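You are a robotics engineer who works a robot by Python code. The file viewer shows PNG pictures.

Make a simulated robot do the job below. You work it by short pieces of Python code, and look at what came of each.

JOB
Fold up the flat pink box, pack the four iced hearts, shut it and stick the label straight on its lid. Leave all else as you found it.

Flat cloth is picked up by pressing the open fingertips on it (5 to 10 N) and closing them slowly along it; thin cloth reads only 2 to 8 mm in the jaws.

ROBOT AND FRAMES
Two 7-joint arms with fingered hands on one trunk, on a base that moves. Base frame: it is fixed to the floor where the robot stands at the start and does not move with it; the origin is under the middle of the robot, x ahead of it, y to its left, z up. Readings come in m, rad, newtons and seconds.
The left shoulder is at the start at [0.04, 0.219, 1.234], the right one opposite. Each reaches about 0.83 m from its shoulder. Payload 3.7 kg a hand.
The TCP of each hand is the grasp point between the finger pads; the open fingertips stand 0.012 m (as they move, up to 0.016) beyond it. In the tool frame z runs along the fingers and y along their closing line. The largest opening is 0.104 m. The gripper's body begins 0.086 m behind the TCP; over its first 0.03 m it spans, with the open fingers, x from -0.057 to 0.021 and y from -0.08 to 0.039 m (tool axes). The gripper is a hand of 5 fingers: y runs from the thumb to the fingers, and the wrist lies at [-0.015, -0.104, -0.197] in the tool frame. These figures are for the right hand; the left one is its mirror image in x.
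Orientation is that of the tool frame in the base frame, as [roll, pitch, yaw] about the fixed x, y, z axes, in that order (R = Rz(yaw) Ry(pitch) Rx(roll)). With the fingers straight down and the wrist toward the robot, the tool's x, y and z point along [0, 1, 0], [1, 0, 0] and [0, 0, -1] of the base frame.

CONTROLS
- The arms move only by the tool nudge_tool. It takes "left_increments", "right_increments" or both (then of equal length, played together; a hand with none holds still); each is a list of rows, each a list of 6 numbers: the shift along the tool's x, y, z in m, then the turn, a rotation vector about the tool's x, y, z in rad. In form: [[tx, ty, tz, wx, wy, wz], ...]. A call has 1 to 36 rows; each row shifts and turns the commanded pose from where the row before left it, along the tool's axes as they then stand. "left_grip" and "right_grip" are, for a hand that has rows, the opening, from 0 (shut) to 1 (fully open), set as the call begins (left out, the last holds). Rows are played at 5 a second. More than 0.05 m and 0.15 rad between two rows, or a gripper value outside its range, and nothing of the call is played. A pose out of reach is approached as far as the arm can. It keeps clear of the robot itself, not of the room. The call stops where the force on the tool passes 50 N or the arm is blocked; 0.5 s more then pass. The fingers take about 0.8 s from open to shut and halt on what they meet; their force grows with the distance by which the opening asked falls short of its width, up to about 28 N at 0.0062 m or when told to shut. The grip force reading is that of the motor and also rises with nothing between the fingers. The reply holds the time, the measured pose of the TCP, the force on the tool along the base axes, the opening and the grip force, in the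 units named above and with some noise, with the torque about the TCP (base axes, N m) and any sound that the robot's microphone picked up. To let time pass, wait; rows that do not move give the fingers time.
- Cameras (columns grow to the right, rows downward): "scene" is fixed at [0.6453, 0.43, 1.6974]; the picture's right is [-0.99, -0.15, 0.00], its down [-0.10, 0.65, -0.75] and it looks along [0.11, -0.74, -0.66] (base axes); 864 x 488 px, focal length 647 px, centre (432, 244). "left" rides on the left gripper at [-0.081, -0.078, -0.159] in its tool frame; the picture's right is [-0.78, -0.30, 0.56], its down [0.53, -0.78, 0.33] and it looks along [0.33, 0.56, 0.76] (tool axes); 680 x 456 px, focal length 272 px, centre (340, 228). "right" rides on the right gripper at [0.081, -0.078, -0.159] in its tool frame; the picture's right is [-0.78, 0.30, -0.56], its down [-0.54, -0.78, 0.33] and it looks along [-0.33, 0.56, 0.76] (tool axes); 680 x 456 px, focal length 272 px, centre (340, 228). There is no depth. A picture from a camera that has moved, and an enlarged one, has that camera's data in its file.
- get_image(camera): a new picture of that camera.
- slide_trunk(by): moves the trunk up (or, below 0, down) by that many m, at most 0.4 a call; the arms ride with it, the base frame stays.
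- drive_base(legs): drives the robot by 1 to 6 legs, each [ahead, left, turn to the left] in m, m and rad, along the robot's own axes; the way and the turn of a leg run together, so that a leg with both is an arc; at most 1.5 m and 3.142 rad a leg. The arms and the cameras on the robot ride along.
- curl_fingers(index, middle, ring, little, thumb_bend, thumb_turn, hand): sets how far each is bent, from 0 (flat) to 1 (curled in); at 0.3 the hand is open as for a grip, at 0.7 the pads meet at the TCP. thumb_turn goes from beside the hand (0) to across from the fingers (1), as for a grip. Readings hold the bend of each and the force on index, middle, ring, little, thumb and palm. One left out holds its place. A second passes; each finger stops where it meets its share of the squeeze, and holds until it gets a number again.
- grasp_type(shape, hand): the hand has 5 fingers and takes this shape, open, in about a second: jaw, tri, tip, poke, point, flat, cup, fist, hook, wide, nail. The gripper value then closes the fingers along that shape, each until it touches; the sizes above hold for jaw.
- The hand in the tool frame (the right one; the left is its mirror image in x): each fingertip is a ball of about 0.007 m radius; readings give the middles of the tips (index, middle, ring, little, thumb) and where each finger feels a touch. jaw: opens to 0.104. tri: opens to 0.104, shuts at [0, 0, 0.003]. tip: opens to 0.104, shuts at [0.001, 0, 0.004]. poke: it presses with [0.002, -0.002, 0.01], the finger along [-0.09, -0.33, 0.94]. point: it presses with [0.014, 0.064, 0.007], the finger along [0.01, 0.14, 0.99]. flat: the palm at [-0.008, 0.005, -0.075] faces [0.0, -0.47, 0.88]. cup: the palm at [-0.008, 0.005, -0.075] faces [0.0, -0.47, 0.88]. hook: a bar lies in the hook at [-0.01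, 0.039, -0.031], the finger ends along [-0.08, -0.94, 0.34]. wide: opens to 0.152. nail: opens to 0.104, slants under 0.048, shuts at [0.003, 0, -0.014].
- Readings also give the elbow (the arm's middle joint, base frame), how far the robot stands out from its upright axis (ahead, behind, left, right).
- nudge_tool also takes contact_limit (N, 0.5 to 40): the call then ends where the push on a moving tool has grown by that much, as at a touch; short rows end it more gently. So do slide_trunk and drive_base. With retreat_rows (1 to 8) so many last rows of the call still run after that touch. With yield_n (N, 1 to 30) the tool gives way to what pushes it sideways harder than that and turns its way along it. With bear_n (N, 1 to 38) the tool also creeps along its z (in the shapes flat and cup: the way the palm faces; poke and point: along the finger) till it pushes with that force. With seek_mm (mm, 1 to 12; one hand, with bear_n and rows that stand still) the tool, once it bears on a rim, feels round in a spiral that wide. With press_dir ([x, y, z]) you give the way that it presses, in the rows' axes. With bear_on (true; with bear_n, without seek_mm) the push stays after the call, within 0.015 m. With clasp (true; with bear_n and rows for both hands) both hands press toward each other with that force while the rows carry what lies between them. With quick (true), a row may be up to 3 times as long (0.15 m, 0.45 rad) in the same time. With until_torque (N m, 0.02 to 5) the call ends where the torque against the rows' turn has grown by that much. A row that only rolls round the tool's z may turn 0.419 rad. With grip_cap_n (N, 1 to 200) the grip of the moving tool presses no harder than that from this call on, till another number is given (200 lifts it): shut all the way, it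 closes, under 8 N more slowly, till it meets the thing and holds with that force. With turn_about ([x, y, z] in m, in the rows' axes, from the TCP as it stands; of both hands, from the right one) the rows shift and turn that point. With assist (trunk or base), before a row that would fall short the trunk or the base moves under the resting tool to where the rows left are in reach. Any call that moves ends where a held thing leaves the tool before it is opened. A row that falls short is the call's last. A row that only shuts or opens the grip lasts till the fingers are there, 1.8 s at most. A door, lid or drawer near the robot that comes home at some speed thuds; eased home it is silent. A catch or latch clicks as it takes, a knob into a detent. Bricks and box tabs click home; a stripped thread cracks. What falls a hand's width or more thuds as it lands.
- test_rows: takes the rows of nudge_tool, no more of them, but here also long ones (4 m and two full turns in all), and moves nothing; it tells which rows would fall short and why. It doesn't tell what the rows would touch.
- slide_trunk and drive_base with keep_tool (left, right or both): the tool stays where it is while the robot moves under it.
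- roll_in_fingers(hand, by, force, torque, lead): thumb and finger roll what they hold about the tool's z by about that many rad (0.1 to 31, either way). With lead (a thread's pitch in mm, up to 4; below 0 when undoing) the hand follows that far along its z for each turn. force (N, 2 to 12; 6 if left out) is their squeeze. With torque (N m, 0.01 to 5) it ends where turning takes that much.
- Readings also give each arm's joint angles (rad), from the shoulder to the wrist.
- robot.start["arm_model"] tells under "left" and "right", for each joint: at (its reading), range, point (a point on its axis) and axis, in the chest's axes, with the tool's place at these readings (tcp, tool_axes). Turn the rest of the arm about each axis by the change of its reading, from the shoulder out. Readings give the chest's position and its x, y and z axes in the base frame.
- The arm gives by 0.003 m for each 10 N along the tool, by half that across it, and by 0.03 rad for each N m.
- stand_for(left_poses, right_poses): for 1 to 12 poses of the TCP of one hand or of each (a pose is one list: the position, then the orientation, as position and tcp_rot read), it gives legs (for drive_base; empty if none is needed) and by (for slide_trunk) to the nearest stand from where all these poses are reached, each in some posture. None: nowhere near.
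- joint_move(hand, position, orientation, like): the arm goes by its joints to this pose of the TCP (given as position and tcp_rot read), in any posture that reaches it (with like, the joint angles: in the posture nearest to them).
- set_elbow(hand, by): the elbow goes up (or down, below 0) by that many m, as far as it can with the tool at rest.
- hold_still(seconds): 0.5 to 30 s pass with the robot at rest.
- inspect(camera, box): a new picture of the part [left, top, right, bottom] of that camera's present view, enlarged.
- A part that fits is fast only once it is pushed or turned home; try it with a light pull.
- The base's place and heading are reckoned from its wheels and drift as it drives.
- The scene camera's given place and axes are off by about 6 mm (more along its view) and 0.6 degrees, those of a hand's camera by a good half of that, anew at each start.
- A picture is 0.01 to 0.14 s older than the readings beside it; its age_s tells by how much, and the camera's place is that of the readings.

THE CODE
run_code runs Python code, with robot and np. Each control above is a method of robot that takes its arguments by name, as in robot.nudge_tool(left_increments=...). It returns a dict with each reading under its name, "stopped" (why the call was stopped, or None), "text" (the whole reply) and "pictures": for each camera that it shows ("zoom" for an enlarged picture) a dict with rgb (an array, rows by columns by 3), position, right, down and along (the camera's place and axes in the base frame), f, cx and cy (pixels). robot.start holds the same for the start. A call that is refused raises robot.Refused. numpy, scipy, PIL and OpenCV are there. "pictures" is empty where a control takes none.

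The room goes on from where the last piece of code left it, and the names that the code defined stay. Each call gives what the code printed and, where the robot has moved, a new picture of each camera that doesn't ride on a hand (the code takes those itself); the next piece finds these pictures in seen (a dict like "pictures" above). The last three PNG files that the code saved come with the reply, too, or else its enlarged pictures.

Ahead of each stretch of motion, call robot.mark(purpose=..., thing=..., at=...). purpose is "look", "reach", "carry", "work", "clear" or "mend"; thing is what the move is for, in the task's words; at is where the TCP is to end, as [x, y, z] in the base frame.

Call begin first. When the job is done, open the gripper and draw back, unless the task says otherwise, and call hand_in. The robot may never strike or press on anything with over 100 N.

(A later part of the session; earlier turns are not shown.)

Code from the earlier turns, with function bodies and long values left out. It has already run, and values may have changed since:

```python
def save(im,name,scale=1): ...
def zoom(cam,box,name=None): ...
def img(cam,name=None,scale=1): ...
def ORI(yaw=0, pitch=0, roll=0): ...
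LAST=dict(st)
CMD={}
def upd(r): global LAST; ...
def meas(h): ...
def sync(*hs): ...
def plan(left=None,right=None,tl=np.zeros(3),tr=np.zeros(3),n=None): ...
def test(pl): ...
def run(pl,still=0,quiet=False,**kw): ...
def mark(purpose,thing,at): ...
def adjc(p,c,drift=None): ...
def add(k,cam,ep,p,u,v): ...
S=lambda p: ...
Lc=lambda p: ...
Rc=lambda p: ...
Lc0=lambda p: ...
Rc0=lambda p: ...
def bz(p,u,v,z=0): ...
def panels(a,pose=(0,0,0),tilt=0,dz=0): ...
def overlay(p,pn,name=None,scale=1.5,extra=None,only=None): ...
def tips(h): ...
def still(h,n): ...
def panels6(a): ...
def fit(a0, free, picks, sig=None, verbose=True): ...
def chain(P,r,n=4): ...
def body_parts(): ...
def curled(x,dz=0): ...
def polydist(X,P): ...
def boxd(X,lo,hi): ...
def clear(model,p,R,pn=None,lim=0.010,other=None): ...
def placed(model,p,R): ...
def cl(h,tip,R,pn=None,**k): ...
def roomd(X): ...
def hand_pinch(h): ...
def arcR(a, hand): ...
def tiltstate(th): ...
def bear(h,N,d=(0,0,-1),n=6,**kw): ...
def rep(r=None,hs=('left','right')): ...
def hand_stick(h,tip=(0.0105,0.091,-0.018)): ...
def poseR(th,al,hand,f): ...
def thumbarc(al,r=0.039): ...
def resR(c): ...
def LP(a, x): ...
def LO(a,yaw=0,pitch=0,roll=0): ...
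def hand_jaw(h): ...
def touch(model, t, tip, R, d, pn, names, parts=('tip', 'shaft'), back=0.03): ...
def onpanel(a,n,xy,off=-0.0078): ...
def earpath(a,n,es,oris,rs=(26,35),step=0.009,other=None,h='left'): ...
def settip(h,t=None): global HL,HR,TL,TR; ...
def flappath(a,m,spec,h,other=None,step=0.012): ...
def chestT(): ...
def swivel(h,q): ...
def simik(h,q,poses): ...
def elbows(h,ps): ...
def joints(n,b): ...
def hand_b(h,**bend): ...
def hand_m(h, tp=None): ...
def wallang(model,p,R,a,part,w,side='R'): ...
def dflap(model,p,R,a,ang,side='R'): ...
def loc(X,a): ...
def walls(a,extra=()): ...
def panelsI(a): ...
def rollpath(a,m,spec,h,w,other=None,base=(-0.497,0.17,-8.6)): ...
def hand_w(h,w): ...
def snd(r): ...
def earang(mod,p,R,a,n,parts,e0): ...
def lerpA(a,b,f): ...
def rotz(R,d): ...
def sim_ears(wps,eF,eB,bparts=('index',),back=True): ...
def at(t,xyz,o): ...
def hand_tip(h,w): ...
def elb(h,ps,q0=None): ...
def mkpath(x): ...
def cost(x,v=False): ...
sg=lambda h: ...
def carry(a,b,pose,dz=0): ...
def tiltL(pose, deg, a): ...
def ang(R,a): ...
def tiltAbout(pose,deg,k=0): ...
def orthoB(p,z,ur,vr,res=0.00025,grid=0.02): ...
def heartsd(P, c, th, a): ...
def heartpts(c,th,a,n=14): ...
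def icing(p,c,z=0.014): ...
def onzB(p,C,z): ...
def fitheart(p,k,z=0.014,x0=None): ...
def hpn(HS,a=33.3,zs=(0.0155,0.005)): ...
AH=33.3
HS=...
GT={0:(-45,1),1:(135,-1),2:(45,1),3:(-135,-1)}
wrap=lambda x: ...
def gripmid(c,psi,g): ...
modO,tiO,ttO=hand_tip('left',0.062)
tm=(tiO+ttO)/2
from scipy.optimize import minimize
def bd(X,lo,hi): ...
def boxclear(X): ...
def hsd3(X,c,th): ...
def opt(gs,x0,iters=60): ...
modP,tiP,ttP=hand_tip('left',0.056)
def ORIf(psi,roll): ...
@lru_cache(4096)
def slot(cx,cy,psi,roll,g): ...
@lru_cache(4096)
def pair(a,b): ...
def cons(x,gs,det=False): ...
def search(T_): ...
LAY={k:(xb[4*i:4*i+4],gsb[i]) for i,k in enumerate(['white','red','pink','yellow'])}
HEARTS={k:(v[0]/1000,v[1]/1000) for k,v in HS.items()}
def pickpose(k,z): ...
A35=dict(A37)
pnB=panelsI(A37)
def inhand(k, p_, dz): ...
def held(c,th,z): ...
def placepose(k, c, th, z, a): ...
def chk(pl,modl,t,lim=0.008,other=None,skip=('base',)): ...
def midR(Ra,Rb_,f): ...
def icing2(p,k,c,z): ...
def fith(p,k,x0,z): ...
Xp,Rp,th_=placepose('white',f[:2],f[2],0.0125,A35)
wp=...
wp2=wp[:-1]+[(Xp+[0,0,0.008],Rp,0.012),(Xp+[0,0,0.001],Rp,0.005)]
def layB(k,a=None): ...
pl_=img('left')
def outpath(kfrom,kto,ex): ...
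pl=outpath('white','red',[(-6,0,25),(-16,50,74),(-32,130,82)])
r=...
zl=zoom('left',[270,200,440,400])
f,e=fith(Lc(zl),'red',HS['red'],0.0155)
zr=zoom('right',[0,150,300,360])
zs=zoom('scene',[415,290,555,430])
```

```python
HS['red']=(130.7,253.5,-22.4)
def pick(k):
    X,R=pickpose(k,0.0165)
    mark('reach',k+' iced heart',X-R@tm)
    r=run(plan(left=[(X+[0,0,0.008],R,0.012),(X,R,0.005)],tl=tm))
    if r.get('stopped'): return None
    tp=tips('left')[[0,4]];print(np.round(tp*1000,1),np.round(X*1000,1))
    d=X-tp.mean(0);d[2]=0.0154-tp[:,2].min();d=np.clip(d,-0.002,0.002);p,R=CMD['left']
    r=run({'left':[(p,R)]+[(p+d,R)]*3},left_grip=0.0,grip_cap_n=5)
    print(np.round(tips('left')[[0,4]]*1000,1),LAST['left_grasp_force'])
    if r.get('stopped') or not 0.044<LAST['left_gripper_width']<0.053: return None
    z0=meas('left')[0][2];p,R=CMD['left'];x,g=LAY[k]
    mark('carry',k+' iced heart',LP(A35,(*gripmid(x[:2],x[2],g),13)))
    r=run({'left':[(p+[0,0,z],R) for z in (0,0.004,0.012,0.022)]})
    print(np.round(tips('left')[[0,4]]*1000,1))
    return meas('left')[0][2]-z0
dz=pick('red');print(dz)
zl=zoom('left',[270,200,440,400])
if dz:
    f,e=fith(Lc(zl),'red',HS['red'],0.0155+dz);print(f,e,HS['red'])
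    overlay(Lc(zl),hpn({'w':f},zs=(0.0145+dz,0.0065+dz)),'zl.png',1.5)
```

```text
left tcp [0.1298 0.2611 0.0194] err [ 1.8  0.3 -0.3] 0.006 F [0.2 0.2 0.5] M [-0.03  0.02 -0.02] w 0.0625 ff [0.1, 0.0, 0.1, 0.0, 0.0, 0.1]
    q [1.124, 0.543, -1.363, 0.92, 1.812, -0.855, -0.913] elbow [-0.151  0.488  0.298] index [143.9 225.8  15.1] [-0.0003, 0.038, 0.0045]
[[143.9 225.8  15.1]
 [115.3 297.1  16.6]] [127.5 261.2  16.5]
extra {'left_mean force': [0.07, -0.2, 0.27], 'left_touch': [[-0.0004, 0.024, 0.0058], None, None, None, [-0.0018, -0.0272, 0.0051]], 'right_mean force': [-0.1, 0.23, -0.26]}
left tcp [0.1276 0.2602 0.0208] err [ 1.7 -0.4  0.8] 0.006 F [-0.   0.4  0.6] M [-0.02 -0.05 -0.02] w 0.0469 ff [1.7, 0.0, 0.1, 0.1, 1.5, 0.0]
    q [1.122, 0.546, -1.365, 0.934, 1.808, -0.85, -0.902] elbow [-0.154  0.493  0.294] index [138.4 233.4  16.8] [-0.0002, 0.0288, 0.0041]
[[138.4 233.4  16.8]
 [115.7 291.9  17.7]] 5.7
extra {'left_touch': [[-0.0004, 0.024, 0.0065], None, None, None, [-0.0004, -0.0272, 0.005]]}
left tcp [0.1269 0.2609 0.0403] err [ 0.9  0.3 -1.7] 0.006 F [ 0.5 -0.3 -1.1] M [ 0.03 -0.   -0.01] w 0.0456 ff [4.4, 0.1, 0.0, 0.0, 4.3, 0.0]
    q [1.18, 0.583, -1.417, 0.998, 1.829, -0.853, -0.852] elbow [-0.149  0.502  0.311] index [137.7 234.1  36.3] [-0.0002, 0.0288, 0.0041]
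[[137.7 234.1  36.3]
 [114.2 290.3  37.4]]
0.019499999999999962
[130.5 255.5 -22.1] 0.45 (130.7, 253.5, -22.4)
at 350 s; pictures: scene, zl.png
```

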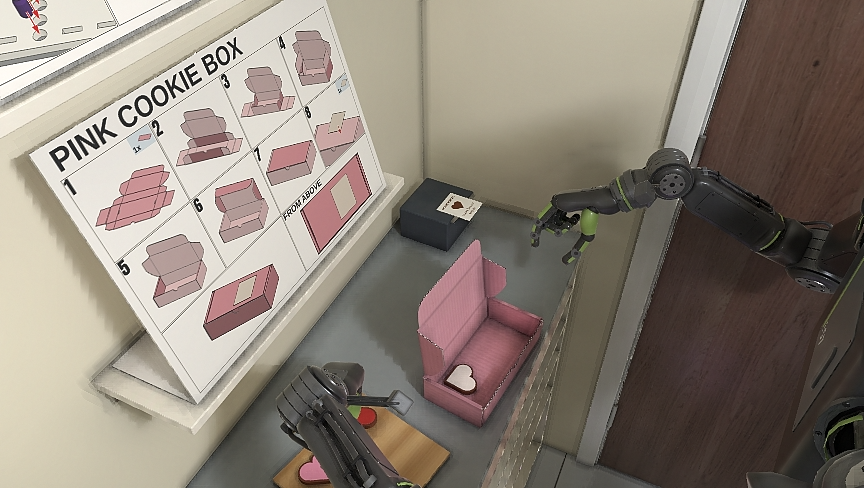

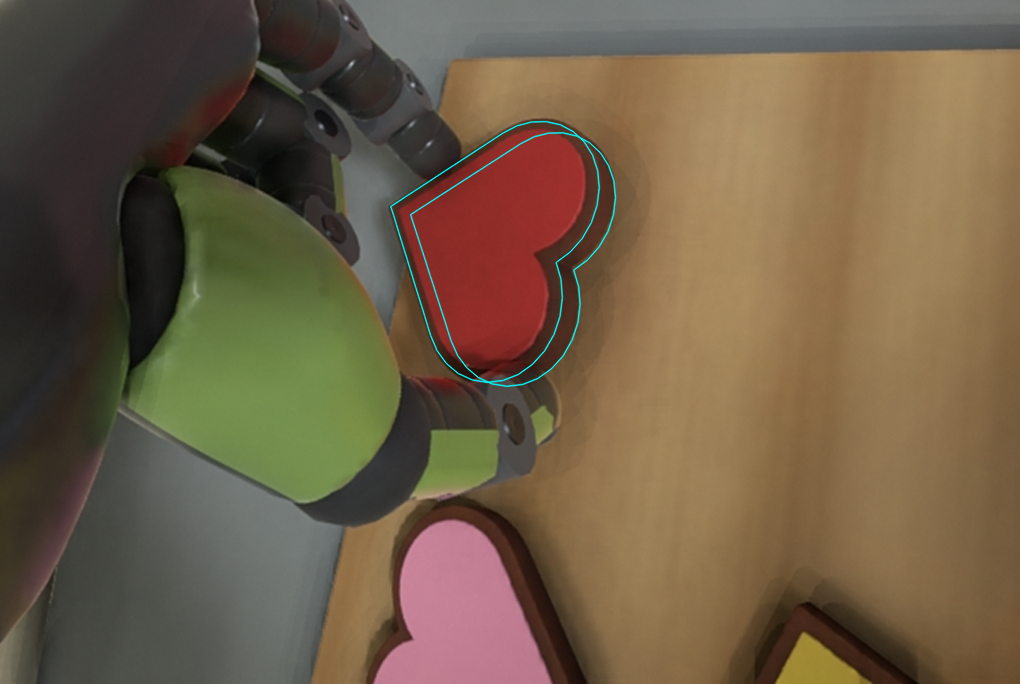

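```python
def toloc(f): l=loc([f[0]/1000,f[1]/1000,0],A35);return (l[0],l[1],f[2]-A35['yaw'])
FIX={}
def reopt():
    ks=list(LAY);gs=[LAY[k][1] for k in ks];x0=np.concatenate([LAY[k][0] for k in ks]);nf=len(FIX)
    for i,k in enumerate(ks[:nf]): x0[4*i:4*i+3]=(FIX[k][0],FIX[k][1],wrap(FIX[k][2]-GT[gs[i]][0]))
    n0=sum(8+2*i for i in range(nf));full=lambda y:np.r_[x0[:4*nf],y[:-1]]
    bn=[]
    for i in range(nf,4): bn+=[(-40,40),(-85,85),(-125,15),(-10,28) if ks[i]!=HELD else (x0[4*i+3],x0[4*i+3])]
    s=minimize(lambda y:-y[-1]+1e-4*np.sum((y[:-1]-x0[4*nf:])**2),np.r_[x0[4*nf:],0],method='SLSQP',bounds=bn+[(-20,12)],constraints={'type':'ineq','fun':lambda y:cons(full(y),gs)[n0:]-y[-1]},options={'maxiter':80,'eps':0.05})
    x=full(s.x);cons(x,gs,True)
    for i,k in enumerate(ks): LAY[k]=(x[4*i:4*i+4],gs[i])
FIX['white']=toloc((22.2,107.7,37.0));HELD='red';reopt()
HEARTS.pop('red',None)
f=np.array([129.2,254.5,-22.2]);mh=hand_m('left');mh['heart']=held(f[:2],f[2],0.010+dz)
Xp,Rp,th_=placepose('red',f[:2],f[2],0.0135,A35);print(loc(Xp,A35),ang(Rp,A35));R0=CMD['left'][1]
wp=[(np.array([0.06,0.245,0.072]),R0,0.03),(LP(A35,(-38,130,80)),midR(R0,Rp,0.5),0.035),(LP(A35,(-28,20,78)),Rp,0.035),(Xp+[-0.004,0.014,0.048],Rp,0.025),(Xp+[0,0.002,0.018],Rp,0.015),(Xp+[0,0,0.002],Rp,0.007)]
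pl=plan(left=wp,tl=th_);othR=placed(hand_m('right'),*meas('right'));chk(pl,mh,th_,other=othR);r=test(pl)
```

```text
[ 20.2  49.7 -90.7  28.    1. ] th 44 [ 34.6  12.7  29.5 112.4  25.3   9.    9.5   5.8]
[-12.  -57.8 -56.7  -0.8   2. ] th -12 [  5.4  38.6 123.6  12.7   4.5   6.1   4.5   4.5  54.   53.1]
[ 12.1 -21.  -59.9  27.7   3. ] th 165 [37.1  6.6 92.1 44.1 16.4  5.4 16.4 12.4 12.8 13.2  6.2 12.1]
[-26.6  10.4 -90.    5.1   0. ] th -135 [ 4.5 43.  52.3 89.8  6.4 31.1 32.2  7.3  4.5  6.  21.1  4.5  4.9  9. ]
[-16.6 -50.8  13.5] [-57.1   0.3  -0.8]
[102.5 215.7  38.6] [-60.1   0.   -0.8] 
[ 78.6 206.1  51.4] [-60.1   0.   -0.8] 
[ 54.7 196.5  64.3] [-60.1   0.   -0.8] 
[ 29.7 182.5  73.1] [-59.9   0.   -0.8] 
[  3.2 162.   75.8] [-59.4   0.1  -0.8] 
[-23.3 141.4  78.5] [-58.9   0.1  -0.8] 
[-36.7 115.2  79.7] [-58.4   0.2  -0.8] ring-dL:8
[-33.6  81.7  79.1] [-57.9   0.2  -0.8] little-dL:0
[-30.6  48.2  78.5] [-57.5   0.3  -0.8] 
[-27.6  16.4  77. ] [-57.1   0.3  -0.8] 
[-25.4  -6.6  70.4] [-57.1   0.3  -0.8] 
[-23.1 -29.6  63.8] [-57.1   0.3  -0.8] 
[-20.8 -40.8  52.8] [-57.1   0.3  -0.8] 
[-18.3 -45.8  39.5] [-57.1   0.3  -0.8] 
[-16.8 -49.2  28.8] [-57.1   0.3  -0.8] 
[-16.7 -50.   22.2] [-57.1   0.3  -0.8] index-iR:8 index-sR:8
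[-16.6 -50.8  15.5] [-57.1   0.3  -0.8] heart-table:5 index-iR:6 index-sR:6 palm-lid:8
rows 16 TEST: every row is in reach
left fingertips at the last pose, as now bent (base frame): [[0.623, -0.32, 0.837], [0.627, -0.286, 0.896], [0.643, -0.281, 0.903], [0.655, -0.278, 0.909], [0.614, -0.26, 0.837]]
at 350 s; pictures: scene
```

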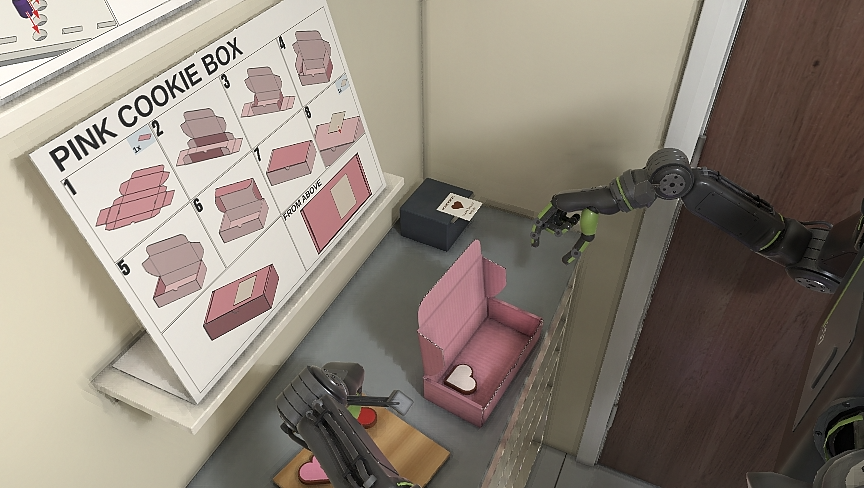

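```python
Xp=Xp+LP(A35,(0.5,1,0))-LP(A35,(0,0,0))
wp=[(np.array([0.055,0.248,0.072]),R0,0.03),(LP(A35,(-45,140,80)),midR(R0,Rp,0.5),0.035),(LP(A35,(-46,55,80)),Rp,0.035),(LP(A35,(-26,-18,72)),Rp,0.03),(Xp+[-0.003,0.010,0.036],Rp,0.02),(Xp+[0,0.002,0.012],Rp,0.012),(Xp+[0,0,0.002],Rp,0.006)]
pl=plan(left=wp,tl=th_);pn_={k:v for k,v in pnB.items() if k!='base' and k[0]!='e'}
cl=[clear(mh,p,R,pn_,0.007,othR) for p,R in pl['left']];print(cl)
def setdown(k,Xp,Rp,th_,pl):
    mark('carry',k+' iced heart',Xp-Rp@th_)
    r=run(pl)
    if r.get('stopped'): return False
    tp=tips('left')[[0,4]];print([loc(x,A35) for x in tp],loc(Xp,A35))
    d=Xp-tp.mean(0);d[2]=0;d=np.clip(d*0.7,-0.002,0.002)
    r=run(plan(left=[(Xp+d+[0,0,-0.001],Rp,0.0015),(Xp+d+[0,0,-0.006],Rp,0.0015)],tl=th_),contact_limit=1.2)
    print([loc(x,A35) for x in tips('left')[[0,4]]]);return True
def look():
    global zr,pl_
    zr=zoom('right',[0,150,300,360]);overlay(Rc(zr),{**hpn({k:layB(k) for k in LAY},zs=(0.0085,)),'b':pnB['base']},'zr.png',1.6)
    pl_=img('left');overlay(Lc(pl_),{**hpn({k:layB(k) for k in LAY},zs=(0.0085,)),'b':pnB['base']},'l.png',1.5)
if not any('dL' in c or '-F' in c for c in cl):
    setdown('red',Xp,Rp,th_,pl);look()
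```

```text
['', '', '', '', '', '', '', '', '', '', '', '', '', '', '', '', 'heart-table:5 index-iR:6 index-sR:6']
extra {'left_touch': [[0.0, 0.0246, 0.0058], None, None, None, [-0.0008, -0.027, 0.005]]}
left tcp [-0.0249  0.0123  0.0187] err [ 0.5 -0.1 -0.2] 0.013 F [-0.4  0.6 -0.6] M [-0.01  0.02 -0.03] w 0.0455 ff [3.7, 0.0, 0.1, 0.1, 4.0, 0.0]
    q [1.14, 0.23, -1.602, 1.384, 1.009, -0.733, 0.304] elbow [-0.139  0.394  0.282] index [-13.1 -14.   14.7] [-0.0002, 0.0288, 0.0041]
[array([  0.7, -75.5,  14.7]), array([-32. , -24.1,  15.8])] [-16.1 -49.8  13.5]
extra {'left_touch': [[0.0002, 0.0243, 0.0061], None, None, None, [-0.0014, -0.0271, 0.0053]], 'stopped in row 6 (left hand)': "the force on the tool changed by as much as was asked; the commanded pose now lies on the row's line, as far along as the tool got"}
STOPPED: stopped in row 6 (left hand): the force on the tool changed by as much as was asked; the commanded pose now lies on the row's line, as far along as the tool got
left tcp [-0.0255  0.0133  0.0145] err [0. 0. 0.] 0.000 F [ 0.6 -0.6  0.6] M [-0.01 -0.01  0.  ] w 0.0454 ff [4.1, 0.0, 0.1, 0.0, 4.0, 0.0]
    q [1.131, 0.229, -1.604, 1.377, 1.002, -0.728, 0.302] elbow [-0.138  0.391  0.279] index [-13.6 -12.8  11.2] [-0.0001, 0.0286, 0.0034]
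[array([  0.1, -74.4,  11.2]), array([-32.6, -23.2,  11.6])]
at 356 s; pictures: scene, zr.png, l.png
```

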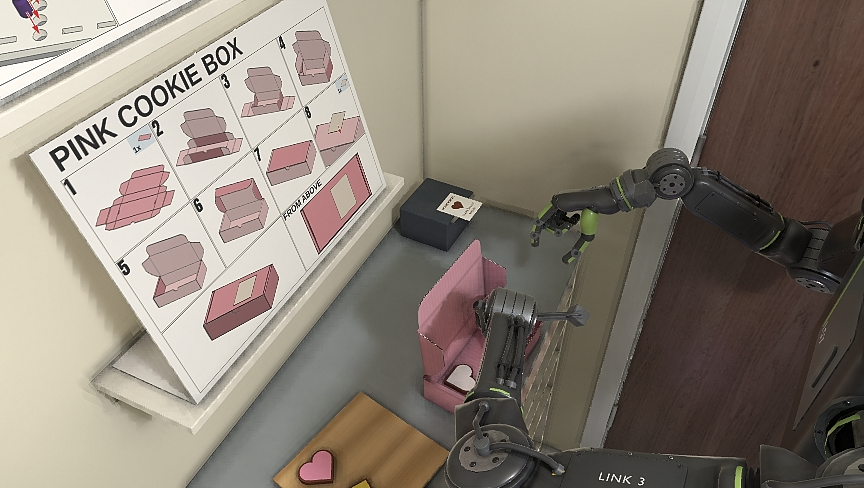

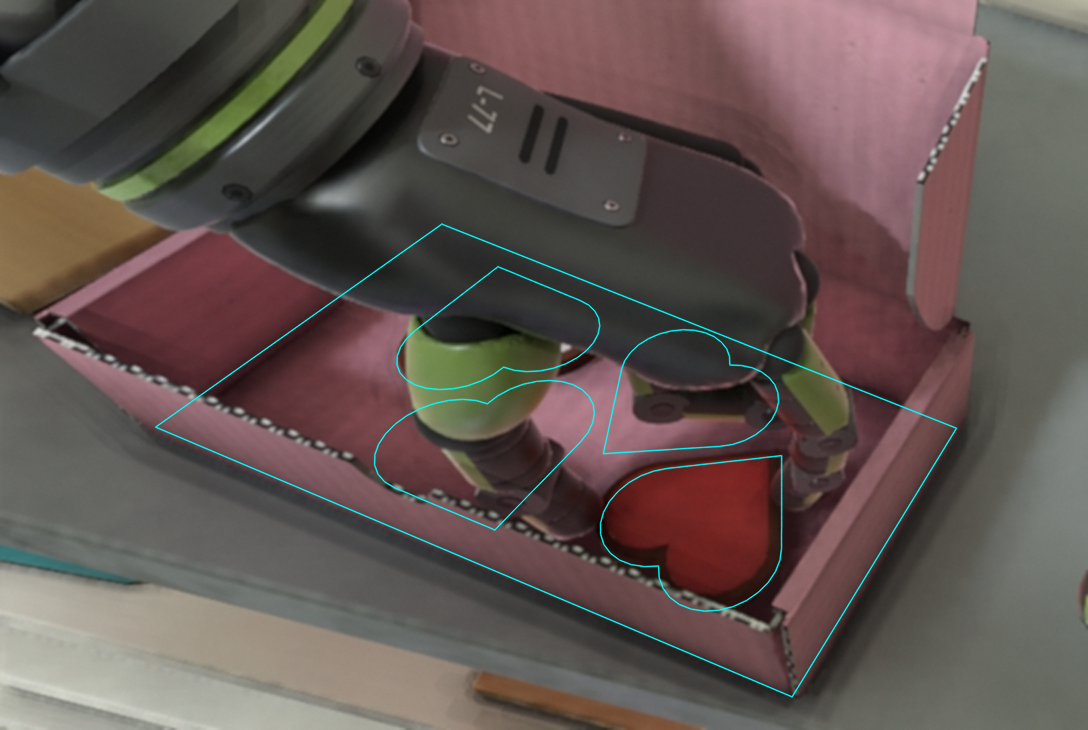

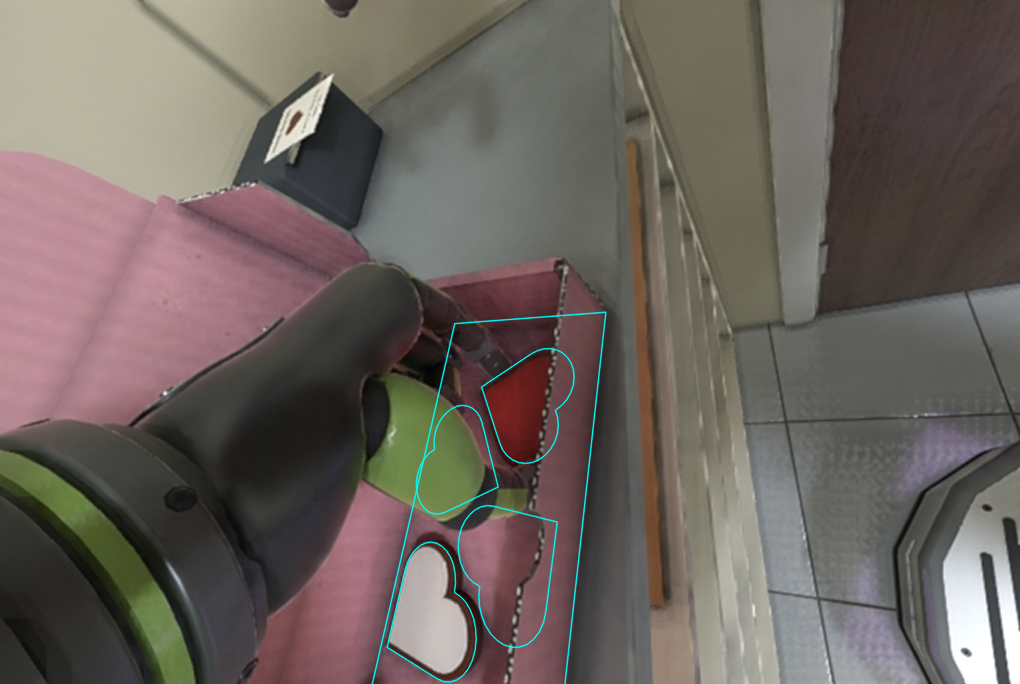

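```python
zLab_l=zoom('left',[140,35,270,160])
p,R=CMD['left'];X0=p+R@tm;X,R1=pickpose('pink',0.045)
wp=[(X0+[0,0.003,0.018],R,0.010),(X0+[-0.002,0.016,0.045],R,0.02),(LP(A35,(-28,0,76)),R,0.03)]
plA=plan(left=wp,tl=tm);plA['left']=[plA['left'][0]]*2+plA['left']
print([clear(modP,p,R,pn_,0.006,othR) for p,R in plA['left']])
keep=CMD['left'];CMD['left']=plA['left'][-1]
wp=[(LP(A35,(-45,70,82)),midR(R,R1,0.3),0.04),(LP(A35,(-38,140,82)),midR(R,R1,0.55),0.04),(np.array([0.07,0.285,0.072]),midR(R,R1,0.85),0.04),(X,R1,0.03)]
plB=plan(left=wp,tl=tm);CMD['left']=keep
cl=[clear(modO,p,R,pn_,0.008,othR) for p,R in plB['left']];print(cl)
r=test({'left':plA['left']+plB['left'][1:]})
if not any(cl) and 'every row' in r['text']:
    mark('clear','red iced heart',plA['left'][-1][0])
    r=run(plA,left_grip=0.055/0.104,quiet=True)
    if not r.get('stopped'):
        mark('reach','pink iced heart',plB['left'][-1][0])
        r=run(plB,left_grip=0.062/0.104)
    zl=zoom('left',[270,200,440,400]);f,e=fith(Lc(zl),'pink',HS['pink'],0.0155);print(f,e,np.round(HS['pink'],1))
    overlay(Lc(zl),hpn({'r':HS['pink']},zs=(0.0145,)),'zl.png',1.3)
    zr=zoom('right',[0,150,300,360]);overlay(Rc(zr),{**hpn({k:layB(k) for k in LAY},zs=(0.0085,)),'b':pnB['base']},'zr.png',1.6)
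    zs=zoom('scene',[415,290,555,430]);overlay(S(zs),{**hpn({k:layB(k) for k in LAY},zs=(0.0085,)),'b':pnB['base']},'zs.png',1.2)
    for k in ('white','red'): print(np.round(layB(k),1),fith(S(zs),k,layB(k),0.0095),fith(Rc(zr),k,layB(k),0.0095))
```

```text
['index-table:3 thumb-table:4 index-iR:6 index-sR:6', 'index-table:3 thumb-table:4 index-iR:6 index-sR:6', 'index-table:3 thumb-table:4 index-iR:6 index-sR:6', '', '', '', '', '']
['', '', '', '', '', '', '', '', '', '', '']
rows 17 TEST: every row is in reach
left fingertips at the last pose, as now bent (base frame): [[0.877, -0.056, 0.866], [0.849, -0.03, 0.924], [0.859, -0.025, 0.938], [0.867, -0.023, 0.948], [0.863, 0.003, 0.867]]
left tcp [0.1354 0.3367 0.047 ] err [-3.6  1.8 -1. ] 0.009 F [-0.1 -0.6 -0.4] M [-0.03  0.   -0.01] w 0.0616 ff [0.0, 0.0, 0.0, 0.0, 0.1, 0.0]
    q [1.253, 0.857, -1.689, 1.491, 0.869, -0.497, -0.017] elbow [-0.183  0.575  0.343] index [155.7 304.   43.8] [-0.0006, 0.0385, 0.0033]
[137.1 342.1 163.2] 0.39 [135.7 343.2 164.7]
[ 22.2 107.7  37. ] (array([ 21.7, 108.6,  36.6]), 0.32) (array([ 23.3, 108. ,  36.7]), 0.4)
[-23.4   5.2 -19.1] (array([-24.3,   8.8, -19.6]), 0.49) (array([-22.7,   7.1, -19.1]), 0.4)
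at 362 s; pictures: scene, zl.png, zr.png, zs.png
```

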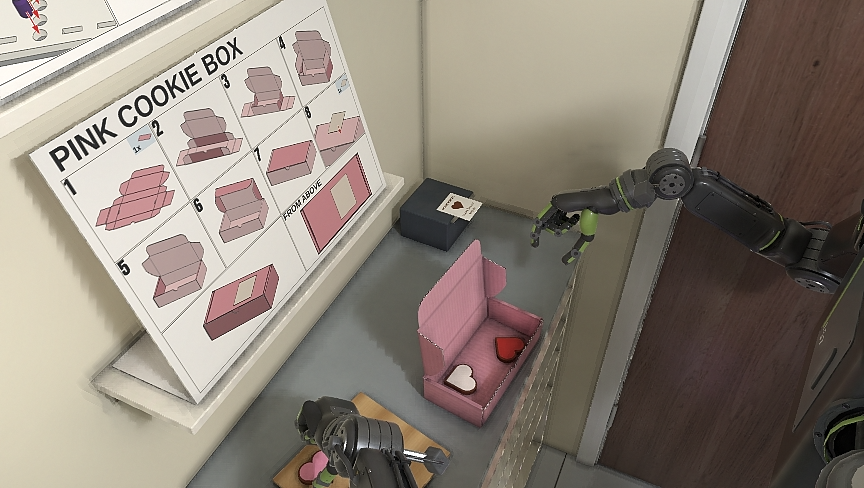

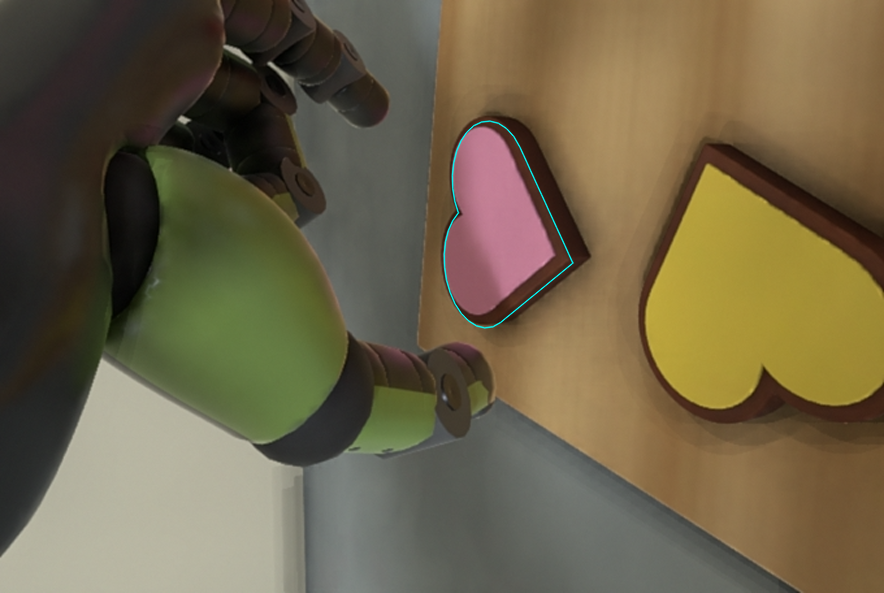

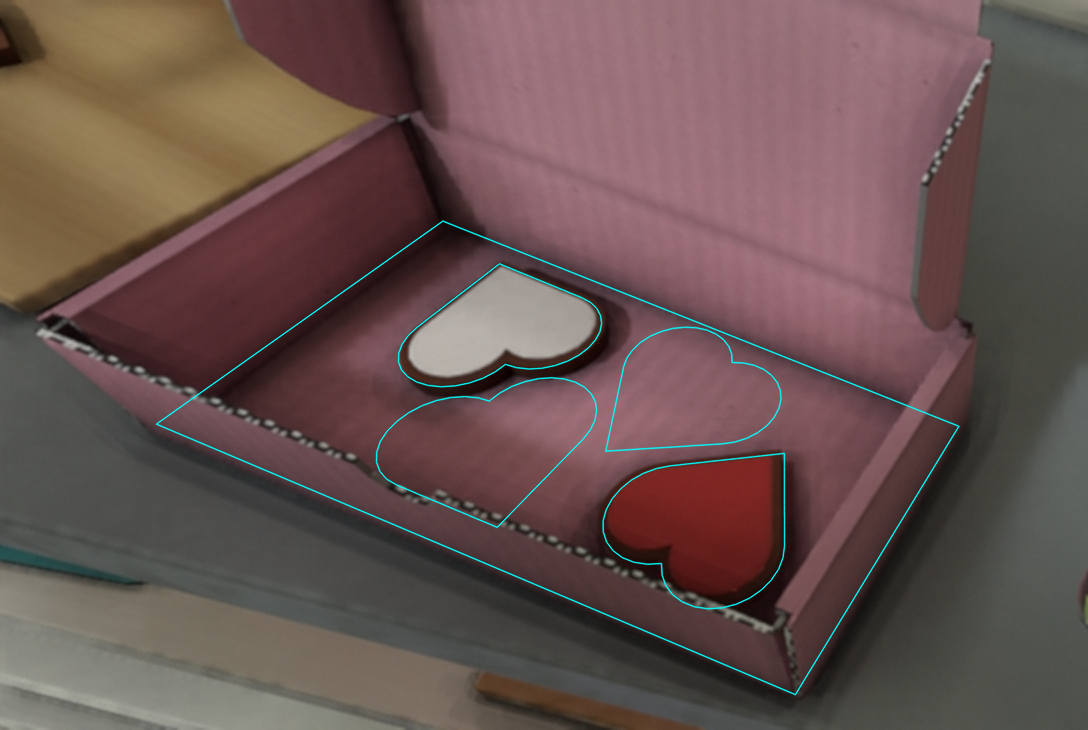

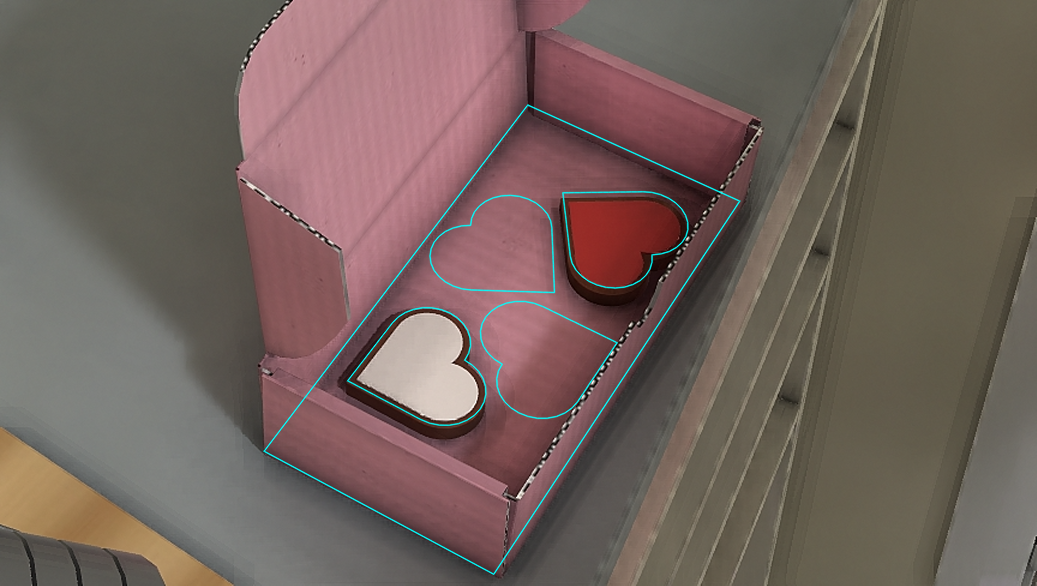

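```python
HS['pink']=(136.6,342.2,164.2)
dz=pick('pink');print(dz)
zl=zoom('left',[270,200,440,400])
def fingerpose(k,fcam):
    tp=tips('left')[[0,4]]*1000;d=tp[0]-tp[1];psi=np.degrees(np.arctan2(d[1],d[0]));g=LAY[k][1]
    c=tp.mean(0)[:2]+GT[g][1]*AH/4*np.array([np.cos(np.radians(psi)),np.sin(np.radians(psi))]);return np.array([*c,wrap(psi+GT[g][0])])
if dz:
    f,e=fith(Lc(zl),'pink',HS['pink'],0.0155+dz);ff=fingerpose('pink',f);print(f,e,ff,HS['pink'])
    overlay(Lc(zl),hpn({'w':f},zs=(0.0145+dz,0.0065+dz)),'zl.png',1.5)
    FIX['red']=toloc((-23.5,7.8,-19.3));HELD='pink';reopt()
```

```text
left tcp [0.1383 0.3354 0.0182] err [-1.5  1.5 -1.3] 0.011 F [-1.  -0.3  0.1] M [-0.02  0.02  0.05] w 0.0616 ff [0.0, 0.1, 0.1, 0.0, 0.0, 0.0]
    q [1.19, 0.819, -1.682, 1.422, 0.815, -0.443, -0.005] elbow [-0.181  0.566  0.321] index [158.2 302.4  14.9] [-0.0006, 0.0385, 0.0033]
[[158.2 302.4  14.9]
 [120.2 369.2  15.3]] [140.7 334.9  16.5]
extra {'left_mean force': [0.04, 0.27, -0.02], 'left_touch': [[-0.0017, 0.0252, 0.0049], None, None, None, [-0.0012, -0.0261, 0.0049]], 'right_mean force': [-0.08, 0.2, -0.03]}
left tcp [0.1395 0.3346 0.0195] err [-1.7  1.6 -0.5] 0.011 F [ 0.2  0.6 -0.7] M [ 0.02  0.01 -0.01] w 0.0468 ff [2.4, 0.0, 0.0, 0.1, 2.4, 0.0]
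    q [1.192, 0.817, -1.681, 1.421, 0.815, -0.445, -0.005] elbow [-0.181  0.566  0.326] index [155.7 310.5  16. ] [0.0003, 0.029, 0.004]
[[155.7 310.5  16. ]
 [124.7 363.4  16.4]] 5.1
extra {'stopped in row 3 (left hand)': 'the held thing left the tool; the commanded pose is now the measured one'}
STOPPED: stopped in row 3 (left hand): the held thing left the tool; the commanded pose is now the measured one
left tcp [0.1379 0.3343 0.0344] err [0. 0. 0.] 0.000 F [-0.6 -0.7  1.3] M [ 0.01 -0.01  0.  ] w 0.022 ff [0.1, 0.0, 0.0, 0.0, 0.0, 0.0]
    q [1.216, 0.834, -1.677, 1.456, 0.84, -0.475, -0.019] elbow [-0.186  0.572  0.331] index [147.7 319.8  30.5] [-0.0007, 0.0175, 0.004]
[[147.7 319.8  30.5]
 [129.6 352.8  32.3]]
0.014900000000000024
None None [134.6245 343.5995 163.7574] (136.6, 342.2, 164.2)
Traceback (most recent call last):
  File "code200", line 9, in <module>
    overlay(Lc(zl),hpn({'w':f},zs=(0.0145+dz,0.0065+dz)),'zl.png',1.5)
                   ~~~^^^^^^^^^^^^^^^^^^^^^^^^^^^^^^^^^^
  File "code179", line 3, in hpn
    return {k+str(i):np.c_[heartpts(v[:2],v[2],a)/1000,np.full(56,z)] for k,v in HS.items() for i,z in enumerate(zs)}
                                    ~^^^^
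TypeError: 'NoneType' object is not subscriptable
at 366 s; pictures: scene, 678_zoom.png
```

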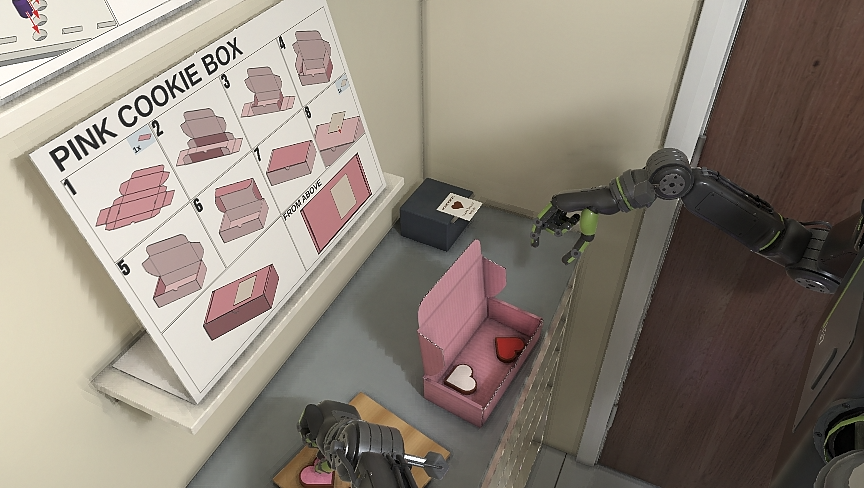

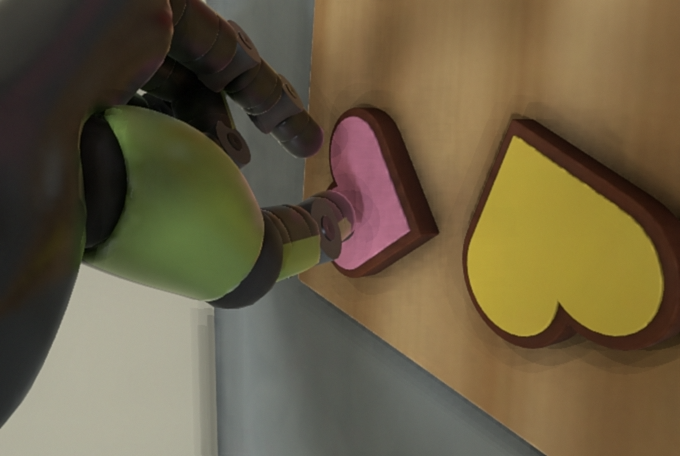

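```python
zs=zoom('scene',[280,430,380,488]);save(zs['rgb'],'zs.png')
print(fith(S(zs),'pink',(130,350,164),0.0155),fith(Lc(zl),'pink',(133,335,164),0.0155),HS['pink'])
overlay(Lc(zl),hpn({'w':HS['pink']},zs=(0.0145,0.0065)),'zl.png',1.5)
print(LAST['left_gripper_width'])
```

```text
(array([130.5, 348.5, 161.8]), 0.38) (array([133.4, 348.1, 160.4]), 0.46) (136.6, 342.2, 164.2)
0.022
at 366 s; pictures: zs.png, zl.png
```

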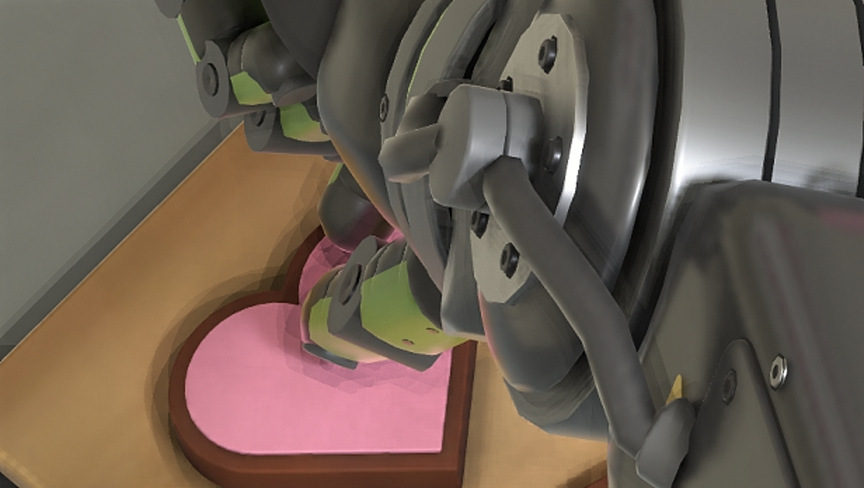

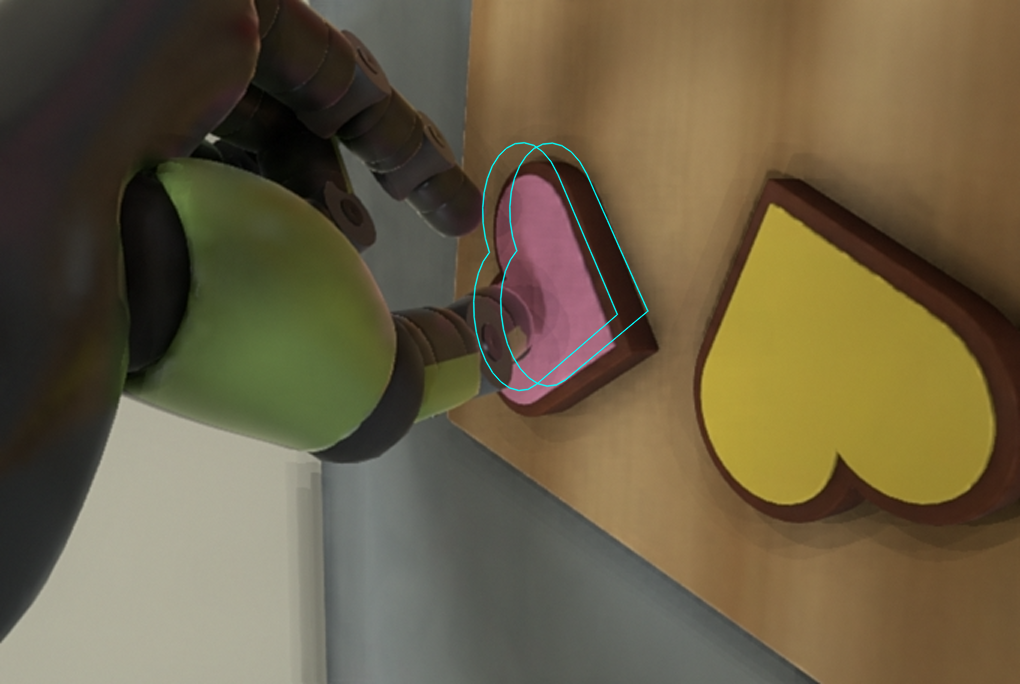

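```python
HS['pink']=(131.8,348.0,161.3)
def pickpose(k,z,pitch=0):
    x,g=LAY[k];psi=wrap(HS[k][2]-GT[g][0]);return np.array([*gripmid(HS[k],psi,g)/1000,z]),ORI(psi,pitch,x[3])
def pick2(k,purpose='reach',pre=None,off=(0,0,0),cap=4):
    X,R=pickpose(k,0.0175,0.8);X=X+np.array(off)
    mark(purpose,k+' iced heart',X-R@tm)
    pl=plan(left=(pre or [])+[(X+[0,0,0.012],R,0.004 if pre is not None else 0.012),(X,R,0.005)],tl=tm)
    r=run(pl,left_grip=0.062/0.104)
    if r.get('stopped'): return None
    tp=tips('left')[[0,4]];print(np.round(tp*1000,1),np.round((X-off)*1000,1))
    r=bear('left',3,n=5)
    print(np.round(tips('left')[[0,4]]*1000,1))
    return True
sync('left');p,R=CMD['left']
X,R1=pickpose('pink',0.032,0.8)
CMDs=CMD['left']
mark('mend','pink iced heart',X-R1@tm)
r=run({'left':[CMDs]+[(CMDs[0]+(X-R1@tm-CMDs[0])*f,midR(R,R1,f)) for f in (0.4,0.8,1)]},left_grip=0.062/0.104)
if not r.get('stopped'): pick2('pink','mend')
zl=zoom('left',[270,200,440,400]);overlay(Lc(zl),hpn({'w':HS['pink']},zs=(0.0145,0.0065)),'zl.png',1.5)
```

```text
left tcp [0.1346 0.3412 0.0359] err [0.1 1.6 0.9] 0.000 F [-0.5 -0.8 -0.3] M [ 0.02  0.01 -0.01] w 0.0593 ff [0.1, 0.0, 0.1, 0.0, 0.0, 0.0]
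    q [1.258, 0.862, -1.74, 1.452, 0.988, -0.389, -0.171] elbow [-0.186  0.574  0.339] index [152.5 307.9  32.7] [-0.0003, 0.0377, 0.0039]
left tcp [0.1341 0.341  0.0215] err [-0.4  1.5  1. ] 0.000 F [0.7 0.5 0.6] M [ 0.03  0.01 -0.03] w 0.0593 ff [0.0, 0.0, 0.0, 0.0, 0.0, 0.0]
    q [1.227, 0.848, -1.737, 1.422, 0.967, -0.365, -0.164] elbow [-0.188  0.573  0.334] index [152.  307.8  18.3] [-0.0003, 0.0377, 0.0039]
[[152.  307.8  18.3]
 [118.5 376.3  19. ]] [135.5 340.5  17.5]
{'left_mean force': [-0.35, -0.23, 1.75], 'left_still pressing with': 3, 'left_touch': [None, None, None, None, [-0.0034, -0.0443, 0.0117]], 'right_mean force': [-0.03, 0.21, 0.12]}
left tcp [0.1349 0.3379 0.0194] err [0. 0. 0.] 0.000 F [-0.6 -0.6  4. ] M [0.13 0.07 0.06] w 0.0631 ff [0.0, 0.0, 0.0, 0.0, 3.7, 0.0]
    q [1.218, 0.84, -1.733, 1.414, 0.956, -0.365, -0.159] elbow [-0.183  0.572  0.331] index [152.7 304.6  16.1] [-0.0003, 0.0377, 0.0039]
[0.46, 0.93, 0.95, 0.96, 0.44, 1.0] [-0.0003, 0.0377, 0.0039] [[0.1527 0.3046 0.0161]
 [0.1199 0.3345 0.0653]
 [0.1294 0.3431 0.0798]]
[[152.7 304.6  16.1]
 [120.2 373.8  16.6]]
at 370 s; pictures: scene, zl.png
```

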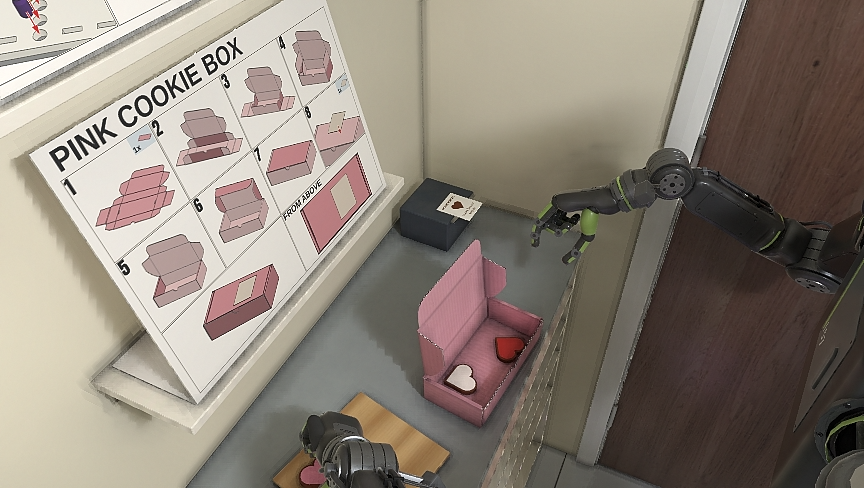

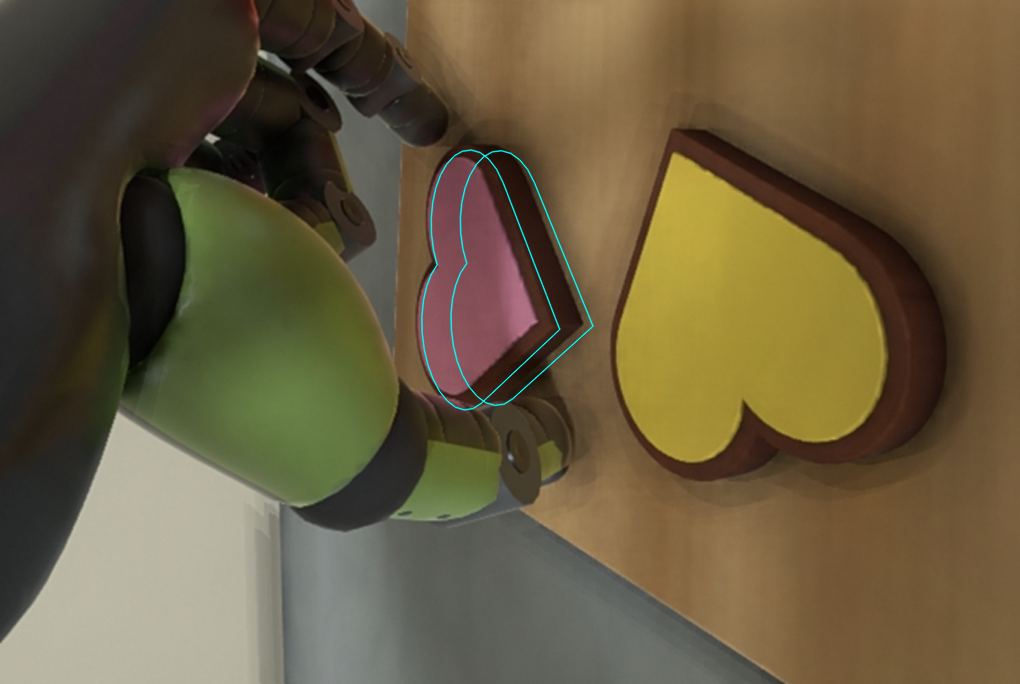

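```python
def shut(k,cap=4):
    R=meas('left')[1];pd=[float(x) for x in R.T@np.array([0,0,-1.])]
    r=upd(robot.nudge_tool(left_increments=[[0.]*6]*5,bear_n=3,press_dir=pd,left_grip=0.0,grip_cap_n=cap));sync('left');rep(r,('left',))
    print(np.round(tips('left')[[0,4]]*1000,1),LAST['left_grasp_force'],r.get('left_touch'));return r
mark('mend','pink iced heart',CMD['left'][0])
r=shut('pink')
z0=meas('left')[0][2]
if not r.get('stopped') and 0.044<LAST['left_gripper_width']<0.053:
    p,R=CMD['left']
    r=run({'left':[(p+[0,0,z],R) for z in (0,0.002,0.005,0.008)]})
    print(np.round(tips('left')[[0,4]]*1000,1))
dz=meas('left')[0][2]-z0
zl=zoom('left',[270,200,440,400]);overlay(Lc(zl),hpn({'w':HS['pink']},zs=(0.0145+dz,0.0065+dz)),'zl.png',1.5)
zs=zoom('scene',[280,430,380,488]);save(zs['rgb'],'zs.png')
```

```text
left tcp [0.1336 0.3399 0.0176] err [0. 0. 0.] 0.000 F [-0.9  0.   3.5] M [ 0.05 -0.02  0.  ] w 0.0459 ff [4.9, 0.0, 0.0, 0.0, 5.8, 0.1]
    q [1.216, 0.841, -1.733, 1.414, 0.958, -0.36, -0.161] elbow [-0.185  0.572  0.33 ] index [145.7 318.7  14.6] [-0.0001, 0.0243, 0.0036]
[[145.7 318.7  14.6]
 [120.5 373.1  14.7]] 3.9 [[-0.0015, 0.0219, 0.0056], None, None, None, [-0.0003, -0.0337, 0.0071]]
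extra {'left_touch': [[-0.0021, 0.021, 0.0042], None, None, None, [0.0007, -0.0305, 0.003]]}
left tcp [0.1339 0.3395 0.0264] err [ 0.2 -0.4  0.8] 0.002 F [-0.3 -0.6  0.3] M [-0.02 -0.01 -0.01] w 0.0461 ff [3.9, 0.0, 0.0, 0.0, 3.8, 0.0]
    q [1.23, 0.855, -1.731, 1.436, 0.967, -0.375, -0.166] elbow [-0.187  0.573  0.333] index [145.9 318.3  23.4] [-0.0001, 0.0243, 0.0036]
[[145.9 318.3  23.4]
 [120.7 372.6  23.5]]
at 373 s; pictures: scene, zl.png, zs.png
```

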